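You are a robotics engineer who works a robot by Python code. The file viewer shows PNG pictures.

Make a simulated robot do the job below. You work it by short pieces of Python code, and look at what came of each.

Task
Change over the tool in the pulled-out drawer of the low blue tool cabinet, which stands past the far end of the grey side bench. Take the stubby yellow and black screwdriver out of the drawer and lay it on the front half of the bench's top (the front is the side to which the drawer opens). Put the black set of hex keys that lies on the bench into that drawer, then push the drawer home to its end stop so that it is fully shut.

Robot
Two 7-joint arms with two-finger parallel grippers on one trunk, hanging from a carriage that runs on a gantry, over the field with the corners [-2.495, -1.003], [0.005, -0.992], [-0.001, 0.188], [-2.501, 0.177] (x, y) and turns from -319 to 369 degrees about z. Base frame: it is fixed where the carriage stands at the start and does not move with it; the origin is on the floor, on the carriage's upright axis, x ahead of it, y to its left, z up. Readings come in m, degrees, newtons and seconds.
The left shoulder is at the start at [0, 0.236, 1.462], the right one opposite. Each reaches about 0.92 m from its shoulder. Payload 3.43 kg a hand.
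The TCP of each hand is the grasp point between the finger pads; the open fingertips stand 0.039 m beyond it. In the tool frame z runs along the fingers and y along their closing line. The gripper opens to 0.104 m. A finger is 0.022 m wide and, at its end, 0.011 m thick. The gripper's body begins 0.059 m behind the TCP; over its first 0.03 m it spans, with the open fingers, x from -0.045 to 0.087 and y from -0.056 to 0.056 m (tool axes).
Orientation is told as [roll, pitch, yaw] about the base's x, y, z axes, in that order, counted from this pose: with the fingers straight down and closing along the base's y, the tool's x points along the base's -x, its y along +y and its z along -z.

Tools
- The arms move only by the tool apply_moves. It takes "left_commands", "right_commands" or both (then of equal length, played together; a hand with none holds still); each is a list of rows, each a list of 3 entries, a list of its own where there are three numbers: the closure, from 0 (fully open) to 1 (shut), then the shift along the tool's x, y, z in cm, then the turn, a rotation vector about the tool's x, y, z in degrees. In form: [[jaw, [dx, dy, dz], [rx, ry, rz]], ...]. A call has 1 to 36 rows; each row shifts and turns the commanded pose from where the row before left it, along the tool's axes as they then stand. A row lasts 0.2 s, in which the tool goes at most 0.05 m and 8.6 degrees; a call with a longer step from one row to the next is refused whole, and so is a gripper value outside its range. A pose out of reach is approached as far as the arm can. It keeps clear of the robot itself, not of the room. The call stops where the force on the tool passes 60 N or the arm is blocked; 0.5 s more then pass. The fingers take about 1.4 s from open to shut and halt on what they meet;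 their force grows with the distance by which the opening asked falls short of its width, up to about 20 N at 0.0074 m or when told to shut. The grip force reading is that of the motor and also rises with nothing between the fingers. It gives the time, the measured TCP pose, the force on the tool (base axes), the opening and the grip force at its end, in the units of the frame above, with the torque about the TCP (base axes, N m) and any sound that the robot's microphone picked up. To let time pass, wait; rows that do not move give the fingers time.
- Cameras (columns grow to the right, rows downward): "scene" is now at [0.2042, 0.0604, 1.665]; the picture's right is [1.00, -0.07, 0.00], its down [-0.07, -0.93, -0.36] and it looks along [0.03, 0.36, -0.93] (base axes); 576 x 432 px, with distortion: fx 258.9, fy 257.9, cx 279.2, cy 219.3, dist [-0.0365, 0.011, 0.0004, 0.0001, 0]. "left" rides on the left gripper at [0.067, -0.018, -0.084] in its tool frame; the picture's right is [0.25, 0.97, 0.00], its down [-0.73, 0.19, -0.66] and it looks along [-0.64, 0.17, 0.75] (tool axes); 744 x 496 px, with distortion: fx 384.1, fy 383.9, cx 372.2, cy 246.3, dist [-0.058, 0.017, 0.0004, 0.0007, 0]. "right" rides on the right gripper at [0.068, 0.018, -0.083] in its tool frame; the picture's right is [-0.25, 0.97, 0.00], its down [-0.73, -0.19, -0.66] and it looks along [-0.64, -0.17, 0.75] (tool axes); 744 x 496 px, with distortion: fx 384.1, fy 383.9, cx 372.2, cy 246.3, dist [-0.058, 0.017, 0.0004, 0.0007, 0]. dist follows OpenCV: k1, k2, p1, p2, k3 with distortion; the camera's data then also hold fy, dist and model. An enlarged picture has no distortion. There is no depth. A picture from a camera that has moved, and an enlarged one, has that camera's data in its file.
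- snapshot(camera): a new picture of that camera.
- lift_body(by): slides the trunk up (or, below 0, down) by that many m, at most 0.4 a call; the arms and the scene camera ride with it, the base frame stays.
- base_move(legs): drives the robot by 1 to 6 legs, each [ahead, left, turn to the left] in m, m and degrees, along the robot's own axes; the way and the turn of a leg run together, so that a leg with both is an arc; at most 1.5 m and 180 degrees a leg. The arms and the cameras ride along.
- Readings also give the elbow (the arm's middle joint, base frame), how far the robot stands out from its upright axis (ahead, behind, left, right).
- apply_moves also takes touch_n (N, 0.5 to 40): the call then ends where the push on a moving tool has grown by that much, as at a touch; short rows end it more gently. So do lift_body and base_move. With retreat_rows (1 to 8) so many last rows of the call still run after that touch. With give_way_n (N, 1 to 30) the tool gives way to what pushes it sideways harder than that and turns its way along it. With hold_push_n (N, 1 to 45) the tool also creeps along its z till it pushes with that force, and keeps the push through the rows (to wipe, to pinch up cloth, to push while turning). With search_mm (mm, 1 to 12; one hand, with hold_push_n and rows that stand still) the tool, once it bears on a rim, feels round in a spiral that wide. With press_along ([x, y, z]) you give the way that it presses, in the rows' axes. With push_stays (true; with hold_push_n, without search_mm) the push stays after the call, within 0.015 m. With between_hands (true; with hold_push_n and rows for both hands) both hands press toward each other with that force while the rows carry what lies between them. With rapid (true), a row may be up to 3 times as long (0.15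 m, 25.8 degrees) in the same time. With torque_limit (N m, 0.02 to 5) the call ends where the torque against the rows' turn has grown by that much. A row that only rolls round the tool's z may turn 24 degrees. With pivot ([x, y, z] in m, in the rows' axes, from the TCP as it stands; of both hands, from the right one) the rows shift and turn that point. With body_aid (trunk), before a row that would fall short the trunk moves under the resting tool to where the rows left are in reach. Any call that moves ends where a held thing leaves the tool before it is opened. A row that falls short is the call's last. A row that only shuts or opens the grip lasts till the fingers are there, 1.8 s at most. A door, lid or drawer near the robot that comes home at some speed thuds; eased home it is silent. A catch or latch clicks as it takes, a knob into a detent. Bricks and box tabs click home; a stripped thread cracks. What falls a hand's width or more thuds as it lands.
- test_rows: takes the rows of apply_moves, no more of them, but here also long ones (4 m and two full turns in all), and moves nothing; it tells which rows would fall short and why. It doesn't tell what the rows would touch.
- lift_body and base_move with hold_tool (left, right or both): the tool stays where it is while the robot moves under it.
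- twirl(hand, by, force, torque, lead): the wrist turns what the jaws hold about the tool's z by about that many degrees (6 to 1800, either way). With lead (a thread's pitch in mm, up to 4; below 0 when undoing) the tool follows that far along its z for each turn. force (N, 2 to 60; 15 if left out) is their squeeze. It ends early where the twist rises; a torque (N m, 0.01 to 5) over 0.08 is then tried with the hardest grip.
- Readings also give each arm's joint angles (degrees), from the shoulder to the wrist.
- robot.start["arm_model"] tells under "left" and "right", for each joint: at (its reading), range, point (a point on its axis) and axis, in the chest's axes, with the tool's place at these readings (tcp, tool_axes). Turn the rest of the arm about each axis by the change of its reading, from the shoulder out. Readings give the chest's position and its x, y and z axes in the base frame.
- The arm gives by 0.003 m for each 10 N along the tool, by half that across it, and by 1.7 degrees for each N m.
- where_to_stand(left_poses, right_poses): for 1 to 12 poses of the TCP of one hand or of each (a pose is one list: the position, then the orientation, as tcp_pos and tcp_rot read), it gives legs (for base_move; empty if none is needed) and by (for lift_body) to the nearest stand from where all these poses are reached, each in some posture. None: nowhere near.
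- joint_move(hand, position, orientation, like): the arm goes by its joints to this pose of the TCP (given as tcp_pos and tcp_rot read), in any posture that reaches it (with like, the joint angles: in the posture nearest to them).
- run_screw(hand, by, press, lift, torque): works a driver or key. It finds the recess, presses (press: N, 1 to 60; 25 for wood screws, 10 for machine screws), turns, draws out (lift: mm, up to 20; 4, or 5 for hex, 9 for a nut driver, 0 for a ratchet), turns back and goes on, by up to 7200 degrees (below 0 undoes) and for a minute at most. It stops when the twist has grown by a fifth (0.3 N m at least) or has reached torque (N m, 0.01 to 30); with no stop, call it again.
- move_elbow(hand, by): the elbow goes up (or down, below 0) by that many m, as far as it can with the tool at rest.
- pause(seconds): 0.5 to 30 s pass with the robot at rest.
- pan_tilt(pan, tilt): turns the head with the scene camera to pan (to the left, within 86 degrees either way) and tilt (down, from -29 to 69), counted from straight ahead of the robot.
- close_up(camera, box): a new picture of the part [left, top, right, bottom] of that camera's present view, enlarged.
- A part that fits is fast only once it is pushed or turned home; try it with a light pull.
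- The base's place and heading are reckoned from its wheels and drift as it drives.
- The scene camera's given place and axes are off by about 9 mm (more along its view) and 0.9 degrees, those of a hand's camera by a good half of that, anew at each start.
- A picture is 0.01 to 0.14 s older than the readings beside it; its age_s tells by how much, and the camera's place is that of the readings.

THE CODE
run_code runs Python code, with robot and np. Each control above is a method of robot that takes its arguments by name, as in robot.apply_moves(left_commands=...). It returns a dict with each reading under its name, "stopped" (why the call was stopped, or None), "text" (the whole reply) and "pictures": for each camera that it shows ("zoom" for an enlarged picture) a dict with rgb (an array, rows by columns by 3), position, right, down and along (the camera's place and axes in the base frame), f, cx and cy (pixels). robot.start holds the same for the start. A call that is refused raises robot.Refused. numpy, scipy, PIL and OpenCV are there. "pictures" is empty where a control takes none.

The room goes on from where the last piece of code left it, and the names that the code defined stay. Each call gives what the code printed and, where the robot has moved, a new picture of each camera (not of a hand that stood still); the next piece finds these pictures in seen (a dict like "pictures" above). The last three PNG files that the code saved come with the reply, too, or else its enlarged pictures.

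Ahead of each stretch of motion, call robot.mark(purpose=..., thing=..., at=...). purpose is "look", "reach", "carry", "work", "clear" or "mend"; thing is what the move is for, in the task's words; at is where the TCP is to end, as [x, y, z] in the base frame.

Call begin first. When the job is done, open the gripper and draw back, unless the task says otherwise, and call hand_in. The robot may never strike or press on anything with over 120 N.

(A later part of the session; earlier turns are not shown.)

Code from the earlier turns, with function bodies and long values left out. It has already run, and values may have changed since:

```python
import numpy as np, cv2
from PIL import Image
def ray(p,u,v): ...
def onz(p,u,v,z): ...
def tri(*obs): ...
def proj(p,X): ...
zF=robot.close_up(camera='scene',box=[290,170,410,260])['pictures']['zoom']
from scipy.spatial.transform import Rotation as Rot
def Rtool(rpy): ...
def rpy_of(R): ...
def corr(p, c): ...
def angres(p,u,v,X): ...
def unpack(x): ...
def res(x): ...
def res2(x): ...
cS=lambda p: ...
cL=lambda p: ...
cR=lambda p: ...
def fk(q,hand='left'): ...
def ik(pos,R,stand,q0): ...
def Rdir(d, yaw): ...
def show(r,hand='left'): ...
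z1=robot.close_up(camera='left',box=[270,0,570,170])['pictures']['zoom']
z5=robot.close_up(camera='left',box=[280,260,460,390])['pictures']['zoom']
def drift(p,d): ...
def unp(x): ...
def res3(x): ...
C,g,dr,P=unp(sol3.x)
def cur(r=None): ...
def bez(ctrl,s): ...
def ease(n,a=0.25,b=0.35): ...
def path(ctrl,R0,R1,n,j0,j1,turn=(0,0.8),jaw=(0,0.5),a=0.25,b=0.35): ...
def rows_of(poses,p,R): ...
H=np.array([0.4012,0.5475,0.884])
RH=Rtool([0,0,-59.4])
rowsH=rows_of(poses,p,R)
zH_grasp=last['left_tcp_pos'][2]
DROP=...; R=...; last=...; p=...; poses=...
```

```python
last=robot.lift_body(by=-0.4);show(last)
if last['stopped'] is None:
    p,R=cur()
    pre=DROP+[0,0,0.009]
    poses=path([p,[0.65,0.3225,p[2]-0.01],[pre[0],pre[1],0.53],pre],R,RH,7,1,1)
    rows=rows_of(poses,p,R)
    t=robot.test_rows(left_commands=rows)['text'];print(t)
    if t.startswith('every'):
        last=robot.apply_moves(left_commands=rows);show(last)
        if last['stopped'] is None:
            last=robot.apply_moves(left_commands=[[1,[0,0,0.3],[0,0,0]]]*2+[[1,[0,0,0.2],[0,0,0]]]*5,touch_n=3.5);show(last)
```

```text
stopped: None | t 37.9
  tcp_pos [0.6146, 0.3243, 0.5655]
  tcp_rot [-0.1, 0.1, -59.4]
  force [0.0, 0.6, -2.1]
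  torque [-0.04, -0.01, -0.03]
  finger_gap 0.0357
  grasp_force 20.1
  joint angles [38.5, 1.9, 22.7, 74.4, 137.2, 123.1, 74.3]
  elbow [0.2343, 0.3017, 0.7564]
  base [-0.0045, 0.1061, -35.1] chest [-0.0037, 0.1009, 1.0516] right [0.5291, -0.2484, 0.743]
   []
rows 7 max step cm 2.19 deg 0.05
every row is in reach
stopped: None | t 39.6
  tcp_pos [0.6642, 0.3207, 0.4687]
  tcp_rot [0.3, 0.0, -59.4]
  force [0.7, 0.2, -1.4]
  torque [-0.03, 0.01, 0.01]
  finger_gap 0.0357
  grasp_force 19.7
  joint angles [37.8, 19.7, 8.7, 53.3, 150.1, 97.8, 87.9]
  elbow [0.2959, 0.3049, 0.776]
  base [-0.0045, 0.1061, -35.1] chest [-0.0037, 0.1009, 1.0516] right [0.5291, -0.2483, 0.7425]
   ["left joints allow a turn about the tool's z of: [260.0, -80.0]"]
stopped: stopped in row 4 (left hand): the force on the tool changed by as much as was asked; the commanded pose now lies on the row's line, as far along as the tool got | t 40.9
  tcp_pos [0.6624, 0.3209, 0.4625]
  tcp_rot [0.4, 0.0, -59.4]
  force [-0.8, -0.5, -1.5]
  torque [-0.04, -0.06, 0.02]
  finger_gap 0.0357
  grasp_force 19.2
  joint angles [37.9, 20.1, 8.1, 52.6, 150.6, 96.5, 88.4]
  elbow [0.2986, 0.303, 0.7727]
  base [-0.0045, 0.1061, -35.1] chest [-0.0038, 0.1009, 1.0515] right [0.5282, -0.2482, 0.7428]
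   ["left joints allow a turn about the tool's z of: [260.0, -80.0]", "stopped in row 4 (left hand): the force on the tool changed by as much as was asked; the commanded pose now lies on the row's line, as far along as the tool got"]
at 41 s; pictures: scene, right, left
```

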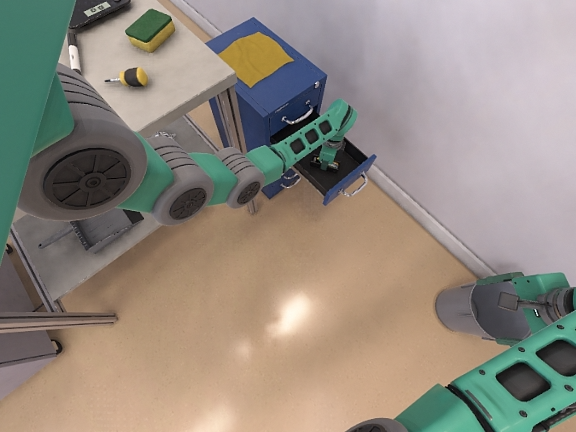

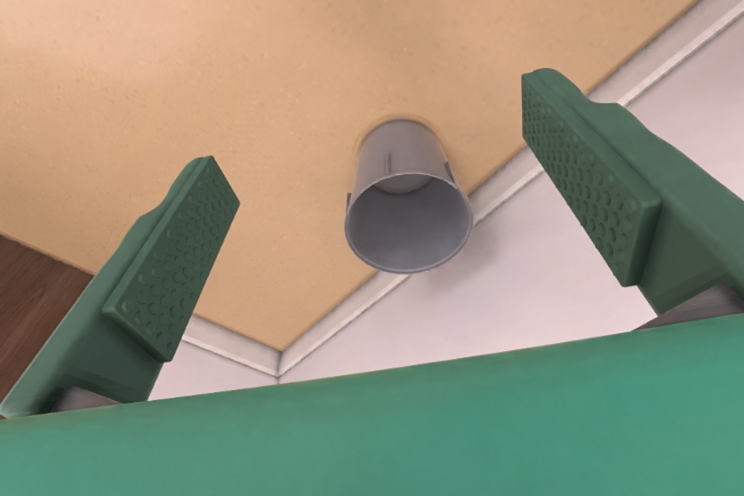

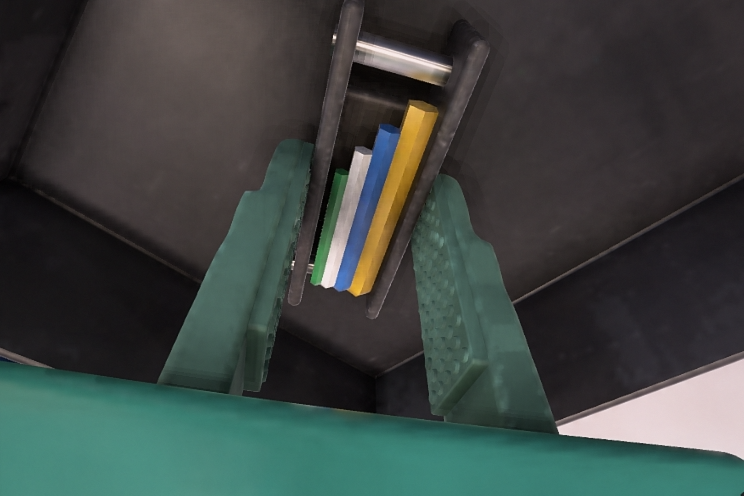

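```python
S6=seen['scene']
z9=robot.close_up(camera='scene',box=[300,140,396,212])['pictures']['zoom']
z10=robot.close_up(camera='scene',box=[245,65,341,137])['pictures']['zoom']
z11=robot.close_up(camera='scene',box=[240,120,336,200])['pictures']['zoom']
for n in('drFL','drFR','drFLb','drFRb','hR'): print(n,proj(cS(z9),P[n]).round(0))
for n in('cabFL','cabFR'): print(n,proj(cS(z10),P[n]).round(0))
```

```text
drFL [174. 332.]
drFR [457.  99.]
drFLb [146. 397.]
drFRb [407. 181.]
hR [363. 201.]
cabFL [107. 316.]
cabFR [486.  60.]
at 41 s; pictures: 061_zoom.png, 062_zoom.png, 063_zoom.png
```

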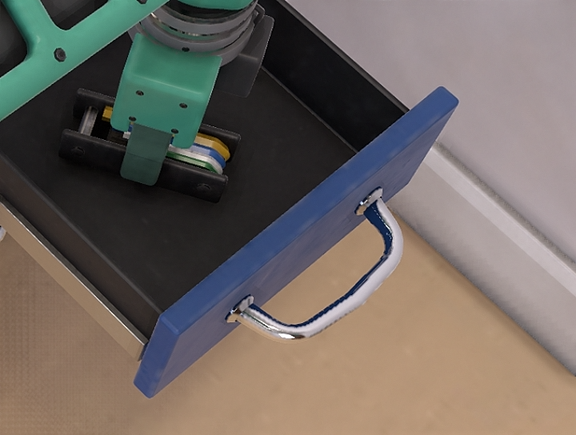

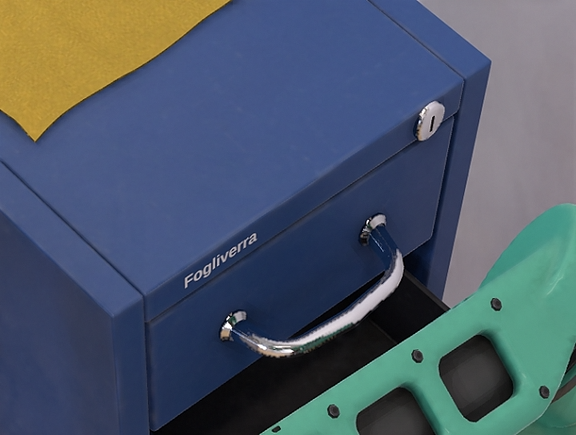

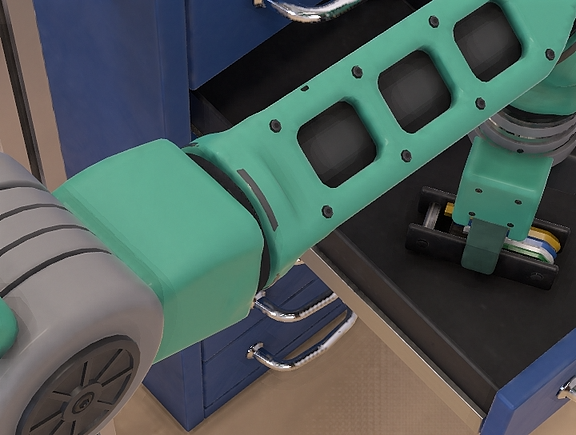

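```python
def ony(p,u,v,y):
    o,d=ray(p,u,v); return o+d*(y-o[1])/d[1]
c9=cS(z9);c10=cS(z10)
yf=0.204
print('front corners',ony(c9,178,331,yf),ony(c9,460,99,yf),ony(c9,150,399,yf))
a=ony(c9,240,309,yf);b=ony(c9,370,202,yf);print('posts',a,b)
for u,v in[(293,331),(345,303),(390,262)]: print('bar',onz(c9,u,v,(a[2]+b[2])/2))
for u,v in[(54,215),(72,272),(108,330)]: print('bar L1',onz(cL(z1),u,v,0.451))
print('bar mid tri',tri((c9,345,303),(cL(z1),72,272)))
yc=0.506
print('top front',ony(c10,146,324,yc),ony(c10,454,117,yc),ony(c10,151,432,yc),'cab',ony(c10,143,293,yc),ony(c10,491,62,yc))
a2=ony(c10,233,325,yc);b2=ony(c10,373,229,yc);print('top posts',a2,b2)
for u,v in[(285,348),(345,320),(393,275)]: print('top bar',onz(c10,u,v,(a2[2]+b2[2])/2))
print('top post R tri',tri((c10,373,229),(cL(z1),657,213)), 'top bar',tri((c10,345,320),(cL(z1),566,110)))
```

```text
front corners [0.5595 0.204  0.4914] [0.7886 0.204  0.4955] [0.5609 0.204  0.3932]
posts [0.6272 0.204  0.4306] [0.7405 0.204  0.4311]
bar [0.6409 0.173  0.4308]
bar [0.6783 0.1658 0.4308]
bar [0.7194 0.1674 0.4308]
bar L1 [0.6315 0.1676 0.451 ]
bar L1 [0.6679 0.1619 0.451 ]
bar L1 [0.7121 0.1672 0.451 ]
bar mid tri (array([0.6673, 0.1623, 0.4507]), [0.0007, 0.0007])
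top front [0.5536 0.506  0.5919] [0.7869 0.506  0.5917] [0.5534 0.506  0.5005] cab [0.5526 0.506  0.6158] [0.8111 0.506  0.615 ]
top posts [0.6178 0.506  0.5444] [0.7294 0.506  0.5446]
top bar [0.6301 0.4736 0.5445]
top bar [0.6705 0.4661 0.5445]
top bar [0.7148 0.4724 0.5445]
top post R tri (array([0.7256, 0.5043, 0.5483]), [0.0013, 0.0013]) top bar (array([0.6571, 0.4597, 0.5599]), [0.0043, 0.0043])
at 41 s; pictures: none, as the robot has not moved
```

```python
import itertools
def boxpts(x,y,z,n=5): return np.array(list(itertools.product(np.linspace(*x,n),np.linspace(*y,n),np.linspace(*z,n))))
def hand_pts(gap=0):
    f=[np.array([[sx*0.011,sy*(gap/2+0.011+0.014*(0.039-z)/0.098),z] for sx in(-1,0,1) for sy in(-1,1)]) for z in np.linspace(0.039,-0.059,15)]
    body=boxpts((-0.045,0.045),(-0.056,0.056),(-0.059,-0.13),7)
    cam=boxpts((0.04,0.095),(-0.045,0.01),(-0.059,-0.115))
    wr=np.array([[0.055*np.cos(a),0.055*np.sin(a),z] for a in np.linspace(0,6.28,12) for z in np.linspace(-0.13,-0.27,6)])
    return np.vstack(f),np.vstack([body,cam,wr])
def dbox(X,lo,hi): return np.linalg.norm(np.maximum(0,np.maximum(np.array(lo)-X,X-np.array(hi))),axis=1).min()
def handle(yf,z):
    k=np.array([[.616,yf,z],[.618,yf-.025,z],[.632,yf-.036,z],[.671,yf-.042,z],[.712,yf-.036,z],[.726,yf-.025,z],[.728,yf,z]])
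    return np.vstack([np.linspace(k[i],k[i+1],6) for i in range(6)])
def dpts(X,Y): return np.linalg.norm(X[:,None]-Y[None],axis=2).min()-0.006
Fp,Bp=hand_pts()
stand=(-0.004,0.1009,-35,1.0515)
qn=np.array(last['left_joint angles'])
for d,yaw in [((0.3,0.68,-0.67),0),((0.3,0.68,-0.67),-25),((0.35,0.70,-0.62),-15),((0.35,0.70,-0.62),-35),((0.4,0.72,-0.57),-25),((0.4,0.72,-0.57),-45)]:
    Rp=Rdir(d,yaw); lead=(Fp@Rp.T);k=lead[:,1].argmax()
    off=Rp@np.array([0,0,0.039])
    tcp=np.array([0.584-off[0],0.505-lead[k,1],0.452-off[2]])
    F=tcp+Fp@Rp.T;B=tcp+Bp@Rp.T
    print(d,yaw,'tcp',tcp,'lead',F[k],'turn',np.degrees(Rot.from_matrix(RH.T@Rp).magnitude()).round(0))
    print('   body-cab %.3f body-tophandle %.3f body-ownhandle %.3f fing-own %.3f fing-top %.3f leg %.3f'%(dbox(B,(.527,.505,0),(.81,.9,.617)),dpts(B,handle(.505,.546)),dpts(B,handle(.505,.451)),dpts(F,handle(.505,.451)),dpts(F,handle(.505,.546)),dbox(B,(0.38,.484,0),(.45,.6,.84))))
    for dy in(-0.325,0):
        q,e,pts=ik(tcp+[0,dy,0],Rp,stand,qn);print('   ',q.round(0),round(e,2),pts[3],pts[5])
```

```text
(0.3, 0.68, -0.67) 0 tcp [0.5723 0.4692 0.4781] lead [0.5722 0.505  0.4562] turn 75.0
   body-cab 0.033 body-tophandle 0.033 body-ownhandle 0.089 fing-own 0.016 fing-top 0.052 leg 0.039
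    [ -2.  21. -13.  73.  98. 117. 172.] 33.64 [0.2255 0.2243 0.7455] [0.5192 0.0067 0.6472]
    [ 39.  -6.   4.  82. 112.  73. 172.] 0.02 [0.1457 0.2952 0.7276] [0.508  0.3234 0.6218]
(0.3, 0.68, -0.67) -25 tcp [0.5723 0.4673 0.4781] lead [0.5772 0.505  0.4603] turn 58.0
   body-cab 0.025 body-tophandle 0.030 body-ownhandle 0.091 fing-own 0.016 fing-top 0.050 leg 0.024
    [ -3.   7.  23.  43. 100. 108. 167.] 0.0 [0.2346 0.2125 0.7695] [ 0.508  -0.0035  0.6217]
    [ 39. -15.  24.  69. 111.  72. 150.] 0.0 [0.1498 0.2954 0.741 ] [0.508  0.3215 0.6217]
(0.35, 0.7, -0.62) -15 tcp [0.5703 0.4671 0.4762] lead [0.5748 0.505  0.4587] turn 67.0
   body-cab 0.032 body-tophandle 0.037 body-ownhandle 0.092 fing-own 0.018 fing-top 0.056 leg 0.024
    [ -4.  21. -13.  68.  95. 111. 172.] 9.43 [0.2223 0.2196 0.7456] [ 0.4978 -0.006   0.6173]
    [ 39. -17.  23.  69. 108.  68. 166.] 0.0 [0.1408 0.2947 0.7405] [0.4952 0.3167 0.6094]
(0.35, 0.7, -0.62) -35 tcp [0.5703 0.4666 0.4762] lead [0.5792 0.505  0.4618] turn 57.0
   body-cab 0.029 body-tophandle 0.040 body-ownhandle 0.093 fing-own 0.015 fing-top 0.056 leg 0.021
    [ -5.   6.  23.  41.  96. 107. 161.] 0.0 [0.2313 0.2108 0.7687] [ 0.4952 -0.0088  0.6094]
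    [ 38. -17.  24.  69. 108.  68. 146.] 0.0 [0.1408 0.2947 0.7406] [0.4952 0.3162 0.6094]
(0.4, 0.72, -0.57) -25 tcp [0.5684 0.4662 0.4742] lead [0.5765 0.505  0.4604] turn 64.0
   body-cab 0.033 body-tophandle 0.045 body-ownhandle 0.094 fing-own 0.017 fing-top 0.060 leg 0.017
    [ -6.  11.   9.  51.  92. 108. 172.] 0.01 [0.2238 0.2133 0.7542] [ 0.4828 -0.013   0.5963]
    [ 38. -18.  23.  68. 104.  64. 163.] 0.0 [0.1332 0.2942 0.7402] [0.4828 0.312  0.5962]
(0.4, 0.72, -0.57) -45 tcp [0.5684 0.4665 0.4742] lead [0.5812 0.505  0.4632] turn 57.0
   body-cab 0.034 body-tophandle 0.051 body-ownhandle 0.094 fing-own 0.014 fing-top 0.062 leg 0.015
    [ -6.   6.  23.  39.  93. 106. 155.] 0.0 [0.2288 0.209  0.7683] [ 0.4828 -0.0127  0.5962]
    [ 38. -18.  24.  68. 104.  64. 143.] 0.0 [0.1333 0.2942 0.7404] [0.4828 0.3123 0.5962]
at 41 s; pictures: none, as the robot has not moved
```

```python
print('bench leg foot',onz(cS(zF),57,345,0),onz(cS(zF),80,343,0))
dP=np.array([0.35,0.70,-0.62]);RP=Rdir(dP,-38)
lead=(Fp@RP.T);k=lead[:,1].argmax();off=RP@np.array([0,0,0.039])
END=np.array([0.583-off[0],0.505-lead[k,1],0.450-off[2]])
PRE=END+[0,-0.302-0.022,0]
print(END,PRE,lead[k])
p,R=cur()
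ctrl=[p,p+[0,0,0.13],[0.65,0.29,0.61],[0.59,0.17,0.61],[PRE[0],0.115,0.56],[PRE[0],0.12,PRE[2]+0.01],PRE]
poses=path(ctrl,R,RP,18,0.33,1,turn=(0.2,0.85),jaw=(0.14,0.2),a=0.2,b=0.3)
for pp,RRr,j in poses:
    F,B=hand_pts(0.104*(1-j));A=np.vstack([F,B])@RRr.T+pp
    q,e,pts=ik(pp,RRr,stand,qn)
    print(pp,round(j,2),'panel %.3f handle %.3f lwall %.3f tophandle %.3f'%(dbox(A,(.555,.203,.406),(.786,.222,.497)),dpts(A,handle(.203,.451)),dbox(A,(.555,.22,.41),(.572,.5,.48)),dpts(A,handle(.505,.546))),q.round(0),round(e,1))
rows=rows_of(poses,p,R)
push=rows_of([(END+[0,-0.15,0],RP,1),(END+[0,0.01,0],RP,1)],PRE,RP)
print(robot.test_rows(left_commands=rows+push)['text'])
```

```text
bench leg foot [0.397  0.4941 0.    ] [0.4296 0.494  0.    ]
[0.5693 0.4666 0.4742] [0.5693 0.1426 0.4742] [ 0.0096  0.0384 -0.0141]
[0.6624 0.3209 0.4699] 0.33 panel 0.044 handle 0.078 lwall 0.039 tophandle 0.056 [ 38.  14.  24.  42. 151.  95.  89.] 0.0
[0.6622 0.3205 0.4844] 0.33 panel 0.055 handle 0.079 lwall 0.041 tophandle 0.057 [ 38.  13.  24.  46. 150.  98.  88.] 0.0
[0.6615 0.3188 0.5059] 0.33 panel 0.062 handle 0.079 lwall 0.043 tophandle 0.061 [ 38.  11.  24.  51. 147. 104.  86.] 0.0
[0.6594 0.314  0.5309] 0.84 panel 0.072 handle 0.100 lwall 0.067 tophandle 0.076 [ 37.  10.  24.  56. 144. 110.  83.] 0.0
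[0.655  0.3042 0.5541] 1.0 panel 0.070 handle 0.108 lwall 0.077 tophandle 0.100 [ 36.   8.  25.  62. 141. 115.  82.] 0.0
[0.6476 0.2882 0.5724] 1.0 panel 0.064 handle 0.107 lwall 0.082 tophandle 0.131 [ 33.   5.  25.  69. 136. 117.  85.] 0.0
[0.6379 0.2674 0.5834] 1.0 panel 0.058 handle 0.104 lwall 0.084 tophandle 0.165 [ 28.   1.  25.  74. 131. 117.  92.] 0.0
[0.6273 0.2446 0.5877] 1.0 panel 0.052 handle 0.098 lwall 0.083 tophandle 0.191 [ 22.  -2.  25.  78. 124. 115. 100.] 0.0
[0.6165 0.2214 0.5866] 1.0 panel 0.049 handle 0.091 lwall 0.079 tophandle 0.211 [ 15.  -4.  25.  79. 116. 114. 110.] 0.0
[0.6059 0.1988 0.5812] 1.0 panel 0.044 handle 0.084 lwall 0.071 tophandle 0.231 [  9.  -4.  25.  76. 108. 113. 120.] 0.0
[0.5958 0.1774 0.5715] 1.0 panel 0.039 handle 0.077 lwall 0.064 tophandle 0.251 [  3.  -3.  24.  71. 100. 115. 129.] 0.0
[0.5867 0.1581 0.5576] 1.0 panel 0.034 handle 0.066 lwall 0.059 tophandle 0.270 [ -1.  -1.  24.  64.  94. 116. 137.] 0.0
[0.5788 0.1423 0.5391] 1.0 panel 0.034 handle 0.055 lwall 0.057 tophandle 0.286 [ -4.   2.  24.  56.  92. 116. 143.] 0.0
[0.5734 0.1329 0.518 ] 1.0 panel 0.032 handle 0.045 lwall 0.055 tophandle 0.299 [ -5.   4.  24.  50.  93. 114. 149.] 0.0
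[0.5706 0.1308 0.4992] 1.0 panel 0.034 handle 0.036 lwall 0.052 tophandle 0.304 [ -6.   6.  24.  46.  94. 111. 153.] 0.0
[0.5696 0.1335 0.4852] 1.0 panel 0.031 handle 0.026 lwall 0.049 tophandle 0.305 [ -6.   6.  23.  42.  96. 109. 156.] 0.0
[0.5693 0.1386 0.477 ] 1.0 panel 0.026 handle 0.020 lwall 0.044 tophandle 0.302 [ -5.   6.  23.  41.  96. 107. 158.] 0.0
[0.5693 0.1426 0.4742] 1.0 panel 0.022 handle 0.018 lwall 0.040 tophandle 0.299 [ -5.   6.  23.  41.  96. 106. 158.] 0.0
rows 18 max step cm 2.56 deg 8.68
rows 2 max step cm 17.4 deg 0.0
every row is in reach
at 41 s; pictures: scene
```

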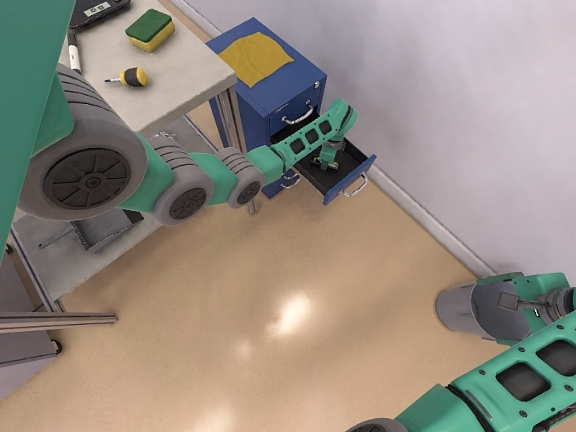

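```python
p,R=cur()
robot.mark(purpose='clear',thing='black set of hex keys',at=p.tolist())
last=robot.apply_moves(left_commands=[[0.33,[0,0,0],[0,0,0]]]);show(last)
Image.fromarray(last['pictures']['left']['rgb']).save('released.png')
if last['stopped'] is None and last['left_finger_gap']>0.06:
    p,R=cur()
    ctrl=[p,p+[0,0,0.13],[0.65,0.29,0.61],[0.59,0.17,0.61],[PRE[0],0.115,0.56],[PRE[0],0.12,PRE[2]+0.01],PRE]
    poses=path(ctrl,R,RP,18,0.33,1,turn=(0.16,0.88),jaw=(0.16,0.2),a=0.2,b=0.3)
    robot.mark(purpose='reach',thing='drawer',at=PRE.tolist())
    last=robot.apply_moves(left_commands=rows_of(poses,p,R));show(last)
```

```text
stopped: None | t 42.1
  tcp_pos [0.6627, 0.3221, 0.4619]
  tcp_rot [0.4, 0.0, -59.4]
  force [0.3, 0.5, -0.4]
  torque [-0.02, -0.04, 0.01]
  finger_gap 0.0697
  grasp_force 0.1
  joint angles [37.9, 20.2, 8.1, 52.5, 150.7, 96.4, 88.4]
  elbow [0.2991, 0.3039, 0.7729]
  base [-0.0045, 0.1061, -35.1] chest [-0.0035, 0.101, 1.0516] right [0.5286, -0.248, 0.743]
   ["left joints allow a turn about the tool's z of: [260.0, -80.0]"]
Traceback (most recent call last):
  File "code31", line 5, in <module>
    Image.fromarray(last['pictures']['left']['rgb']).save('released.png')
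                    ~~~~~~~~~~~~~~~~^^^^^^^^
KeyError: 'left'
at 42 s; pictures: scene, left
```

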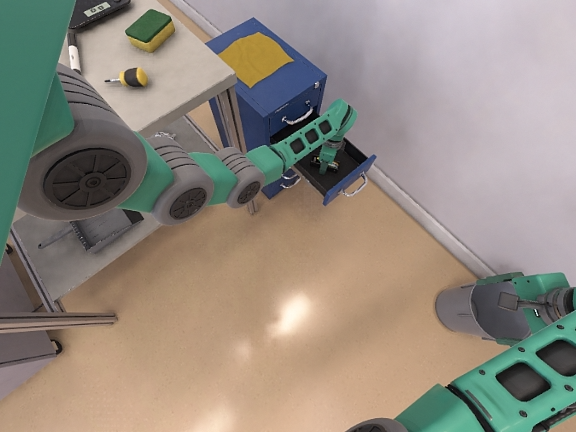

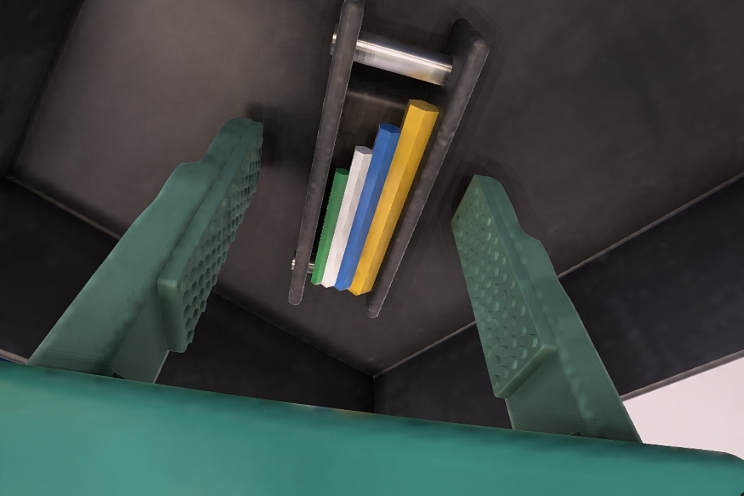

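```python
p,R=cur()
ctrl=[p,p+[0,0,0.13],[0.65,0.29,0.61],[0.59,0.17,0.61],[PRE[0],0.115,0.56],[PRE[0],0.12,PRE[2]+0.01],PRE]
poses=path(ctrl,R,RP,18,0.33,1,turn=(0.16,0.88),jaw=(0.16,0.2),a=0.2,b=0.3)
robot.mark(purpose='reach',thing='drawer',at=PRE.tolist())
last=robot.apply_moves(left_commands=rows_of(poses,p,R));show(last)
```

```text
rows 18 max step cm 2.56 deg 7.87
stopped: None | t 46.2
  tcp_pos [0.5691, 0.1418, 0.4748]
  tcp_rot [50.8, 9.2, -33.7]
  force [1.4, 0.1, 0.0]
  torque [-0.01, -0.01, 0.01]
  finger_gap 0.0001
  grasp_force 19.4
  joint angles [-4.9, 12.6, 5.6, 55.3, 95.2, 109.4, 154.2]
  elbow [0.2243, 0.2159, 0.7492]
  base [-0.0045, 0.1061, -35.1] chest [-0.0037, 0.101, 1.0516] right [0.5284, -0.248, 0.7429]
   ["left joints allow a turn about the tool's z of: [340.0, -10.0]"]
at 46 s; pictures: scene, left
```

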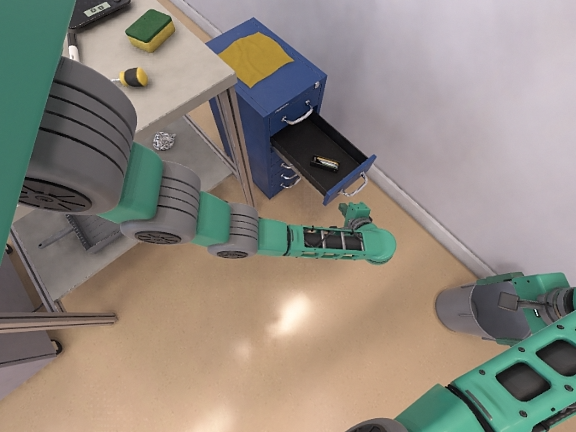

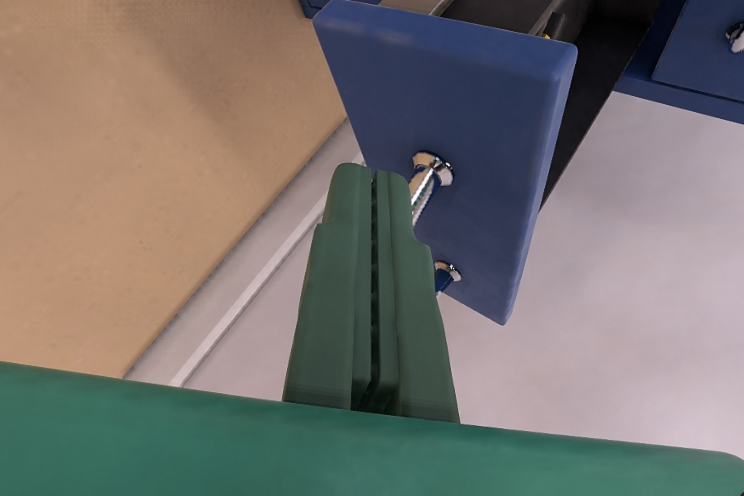

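```python
L7=seen['left'];S7=seen['scene'];c7=cL(L7)
print('post L',tri((c7,433,168),(c9,240,309)),'post R',tri((c7,447,272),(c9,370,202)))
print('FL top',tri((c7,560,78),(cL(z1),33,76)),'FR top',tri((c7,503,326),(cL(z5),211,448)))
for n,(u,v) in dict(FLtop=(560,78),FLbot=(312,20),FRtop=(503,326),postL=(433,168)).items(): print(n,ony(c7,u,v,0.204))
p,R=cur()
tip=p+R@Fp[(Fp@R.T)[:,1].argmax()];print('lead',tip,proj(c7,tip),proj(c7,[tip[0],0.204,tip[2]]))
z12=robot.close_up(camera='scene',box=[255,95,405,235])['pictures']['zoom']
```

```text
post L (array([0.6113, 0.1988, 0.4597]), [0.0011, 0.0011]) post R (array([0.7221, 0.1993, 0.4583]), [0.001, 0.001])
FL top (array([0.5546, 0.2049, 0.5024]), [0.0007, 0.0007]) FR top (array([0.7832, 0.2057, 0.5003]), [0.0014, 0.0014])
FLtop [0.5548 0.204  0.5027]
FLbot [0.5548 0.204  0.4099]
FRtop [0.7805 0.204  0.5017]
postL [0.6172 0.204  0.4561]
lead [0.5785 0.1802 0.4606] [396.8521 149.5663] [433.6573 104.4005]
at 46 s; pictures: 070_zoom.png
```

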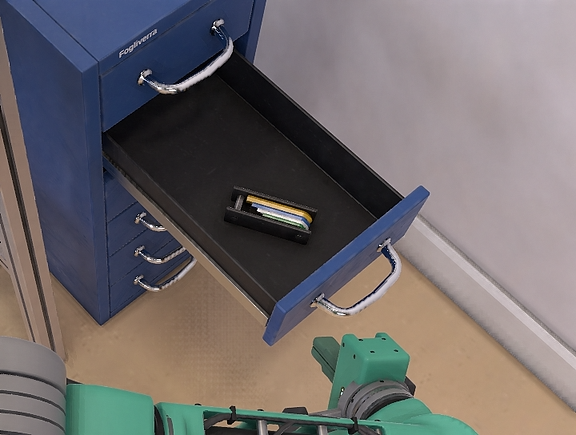

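```python
p,R=cur()
steps=np.array([0.8,0.8,0.8,0.8,1.1,1.5,1.9]+[2.2]*8+[1.9,1.5,1.1,0.8,0.5])/100
steps*= (END[1]-0.016-p[1])/steps.sum()
ys=p[1]+np.cumsum(steps)
poses=[(np.array([END[0],y,END[2]]),RP,1) for y in ys]
robot.mark(purpose='work',thing='drawer',at=END.tolist())
last=robot.apply_moves(left_commands=rows_of(poses,p,R));show(last)
```

```text
rows 20 max step cm 2.19 deg 0.37
stopped: None | t 50.6
  tcp_pos [0.5694, 0.451, 0.4741]
  tcp_rot [51.1, 8.5, -33.7]
  force [-1.0, -3.3, 1.0]
  torque [0.0, 0.04, -0.01]
  finger_gap 0.0001
  grasp_force 20.1
  joint angles [36.2, -10.5, 8.9, 78.5, 107.6, 70.4, 142.5]
  elbow [0.1336, 0.2923, 0.7312]
  base [-0.0046, 0.1061, -35.1] chest [-0.0037, 0.1005, 1.0516] right [0.5285, -0.2487, 0.7431]
   ["left joints allow a turn about the tool's z of: [320.0, -30.0]"]
at 51 s; pictures: scene, left
```

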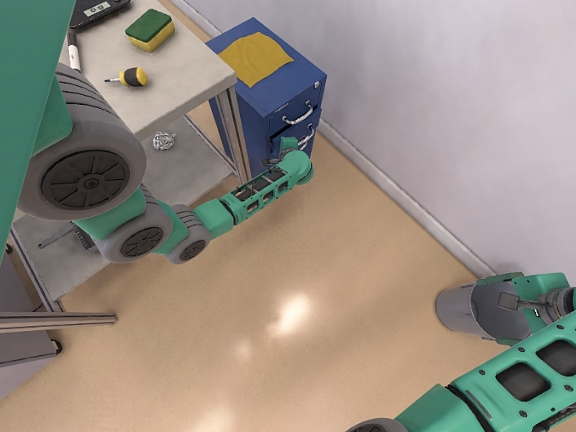

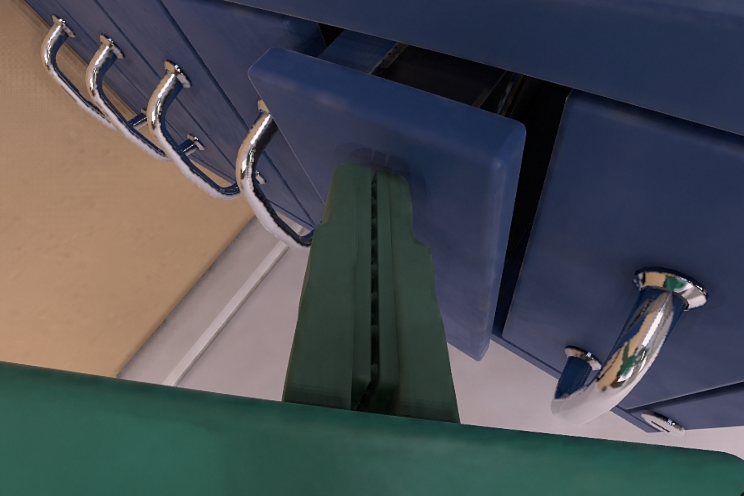

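```python
def onx(p,u,v,x):
    o,d=ray(p,u,v); return o+d*(x-o[0])/d[0]
c8=cL(seen['left'])
a=onx(c8,503,160,0.555);b=onx(c8,570,93,0.555);print('drawer',a,onx(c8,248,68,0.555),'upper drawer',b)
rem=b[1]-a[1];print('remaining',rem)
p,R=cur()
n=int(np.ceil((min(rem,0.035)+0.010)/0.003))
poses=[(p+[0,0.003*(i+1),0],R,1) for i in range(n)]
last=robot.apply_moves(left_commands=rows_of(poses,p,R),touch_n=12);show(last)
```

```text
drawer [0.555  0.48   0.5003] [0.555  0.4797 0.4051] upper drawer [0.555  0.5067 0.5049]
remaining 0.026736716002423
rows 13 max step cm 0.3 deg 0.0
stopped: stopped in row 13 (left hand): the force on the tool changed by as much as was asked; the commanded pose now lies on the row's line, as far along as the tool got | t 53.7
  tcp_pos [0.5687, 0.4764, 0.4753]
  tcp_rot [51.0, 8.5, -34.0]
  force [1.1, -7.4, -1.6]
  torque [-0.11, -0.02, -0.06]
  finger_gap 0.0001
  grasp_force 19.5
  joint angles [40.6, -10.5, 9.1, 78.6, 109.8, 66.2, 140.3]
  elbow [0.1354, 0.2926, 0.7323]
  base [-0.0045, 0.1061, -35.1] chest [-0.003, 0.0989, 1.0514] right [0.5287, -0.252, 0.7442]
   ["left joints allow a turn about the tool's z of: [320.0, -30.0]", 'heard: click', "stopped in row 13 (left hand): the force on the tool changed by as much as was asked; the commanded pose now lies on the row's line, as far along as the tool got"]
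at 54 s; pictures: scene, left
```

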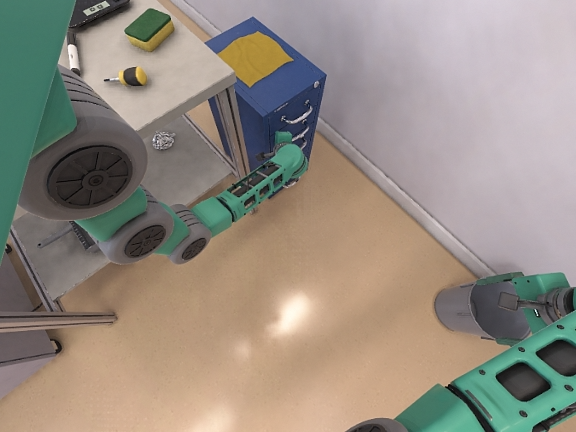

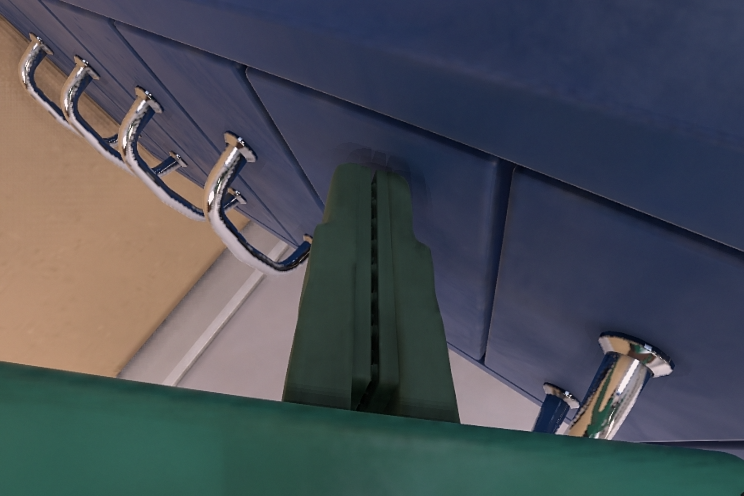

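```python
p,R=cur()
OUT=np.array([0.545,0.325,0.555])
poses=path([p,p+[-0.004,-0.06,0.012],OUT],R,R,9,1,0,jaw=(0.2,0.3))
robot.mark(purpose='clear',thing='drawer',at=OUT.tolist())
rows=rows_of(poses,p,R)
t=robot.test_rows(left_commands=rows)['text'];print(t)
if t.startswith('every'):
    last=robot.apply_moves(left_commands=rows);show(last)
```

```text
rows 9 max step cm 2.52 deg 0.0
every row is in reach
stopped: None | t 56.1
  tcp_pos [0.5456, 0.3289, 0.5534]
  tcp_rot [51.2, 8.4, -33.7]
  force [0.7, 0.8, 0.4]
  torque [0.0, 0.04, 0.01]
  finger_gap 0.1039
  grasp_force 0.1
  joint angles [16.4, -18.1, 16.1, 90.4, 97.9, 99.4, 134.6]
  elbow [0.1143, 0.2997, 0.7342]
  base [-0.0045, 0.1061, -35.1] chest [-0.0019, 0.1008, 1.0506] right [0.529, -0.2484, 0.7438]
   ["left joints allow a turn about the tool's z of: [310.0, -30.0]"]
at 56 s; pictures: scene, left
```

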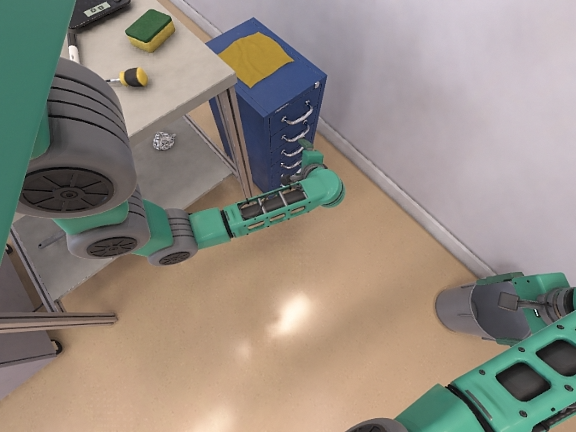

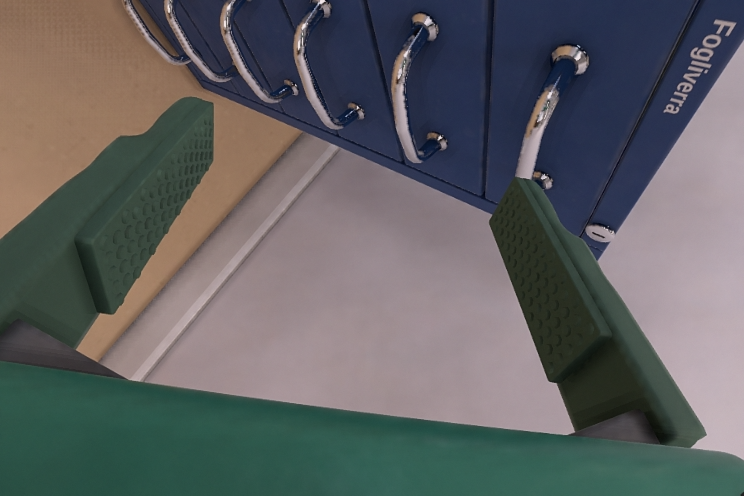

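```python
za=robot.close_up(camera='left',box=[270,0,630,240])['pictures']['zoom']
zb_=robot.close_up(camera='scene',box=[245,80,341,176])['pictures']['zoom']
zc_=robot.close_up(camera='scene',box=[60,0,250,140])['pictures']['zoom']
print('screwdriver handle',onz(cS(seen['scene']),134,77,0.857))
c=cL(seen['left'])
for u,v in[(320,6),(425,27),(570,59),(289,88),(355,111),(437,141),(541,180)]:
    print(onx(c,u,v,0.612 if v<70 else 0.724))
```

```text
screwdriver handle [0.2625 0.594  0.857 ]
[0.612  0.5018 0.3595]
[0.612  0.5034 0.456 ]
[0.612  0.5047 0.5523]
[0.724  0.5024 0.2583]
[0.724  0.5039 0.3567]
[0.724  0.5045 0.4548]
[0.724  0.5052 0.5529]
at 56 s; pictures: 078_zoom.png, 079_zoom.png, 080_zoom.png
```

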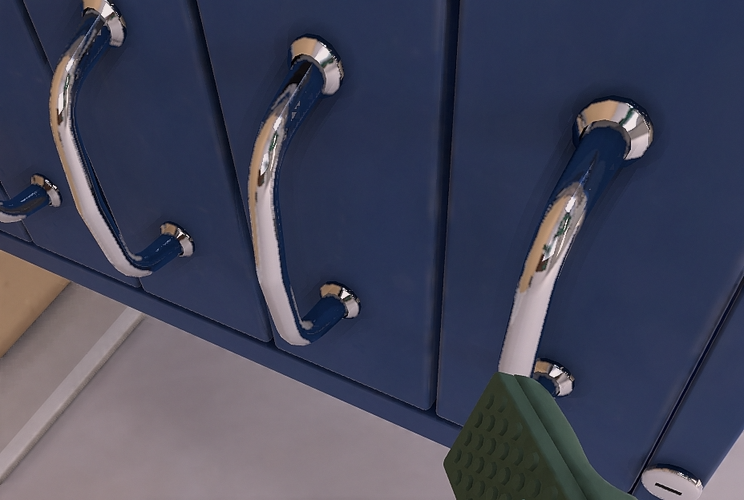

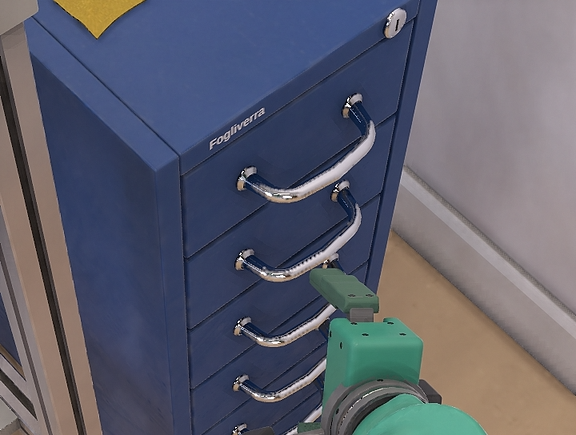

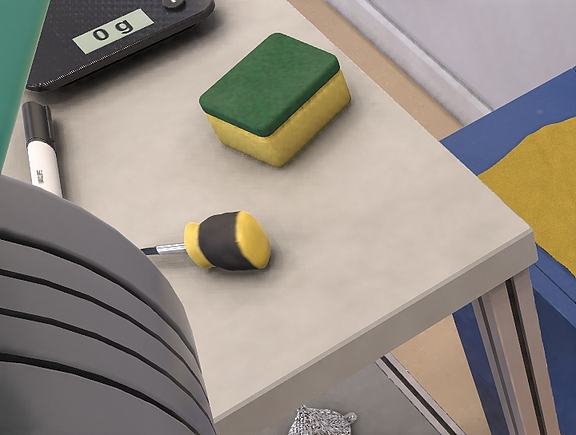

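Request:
hand_in()

```text
Handed in.
```

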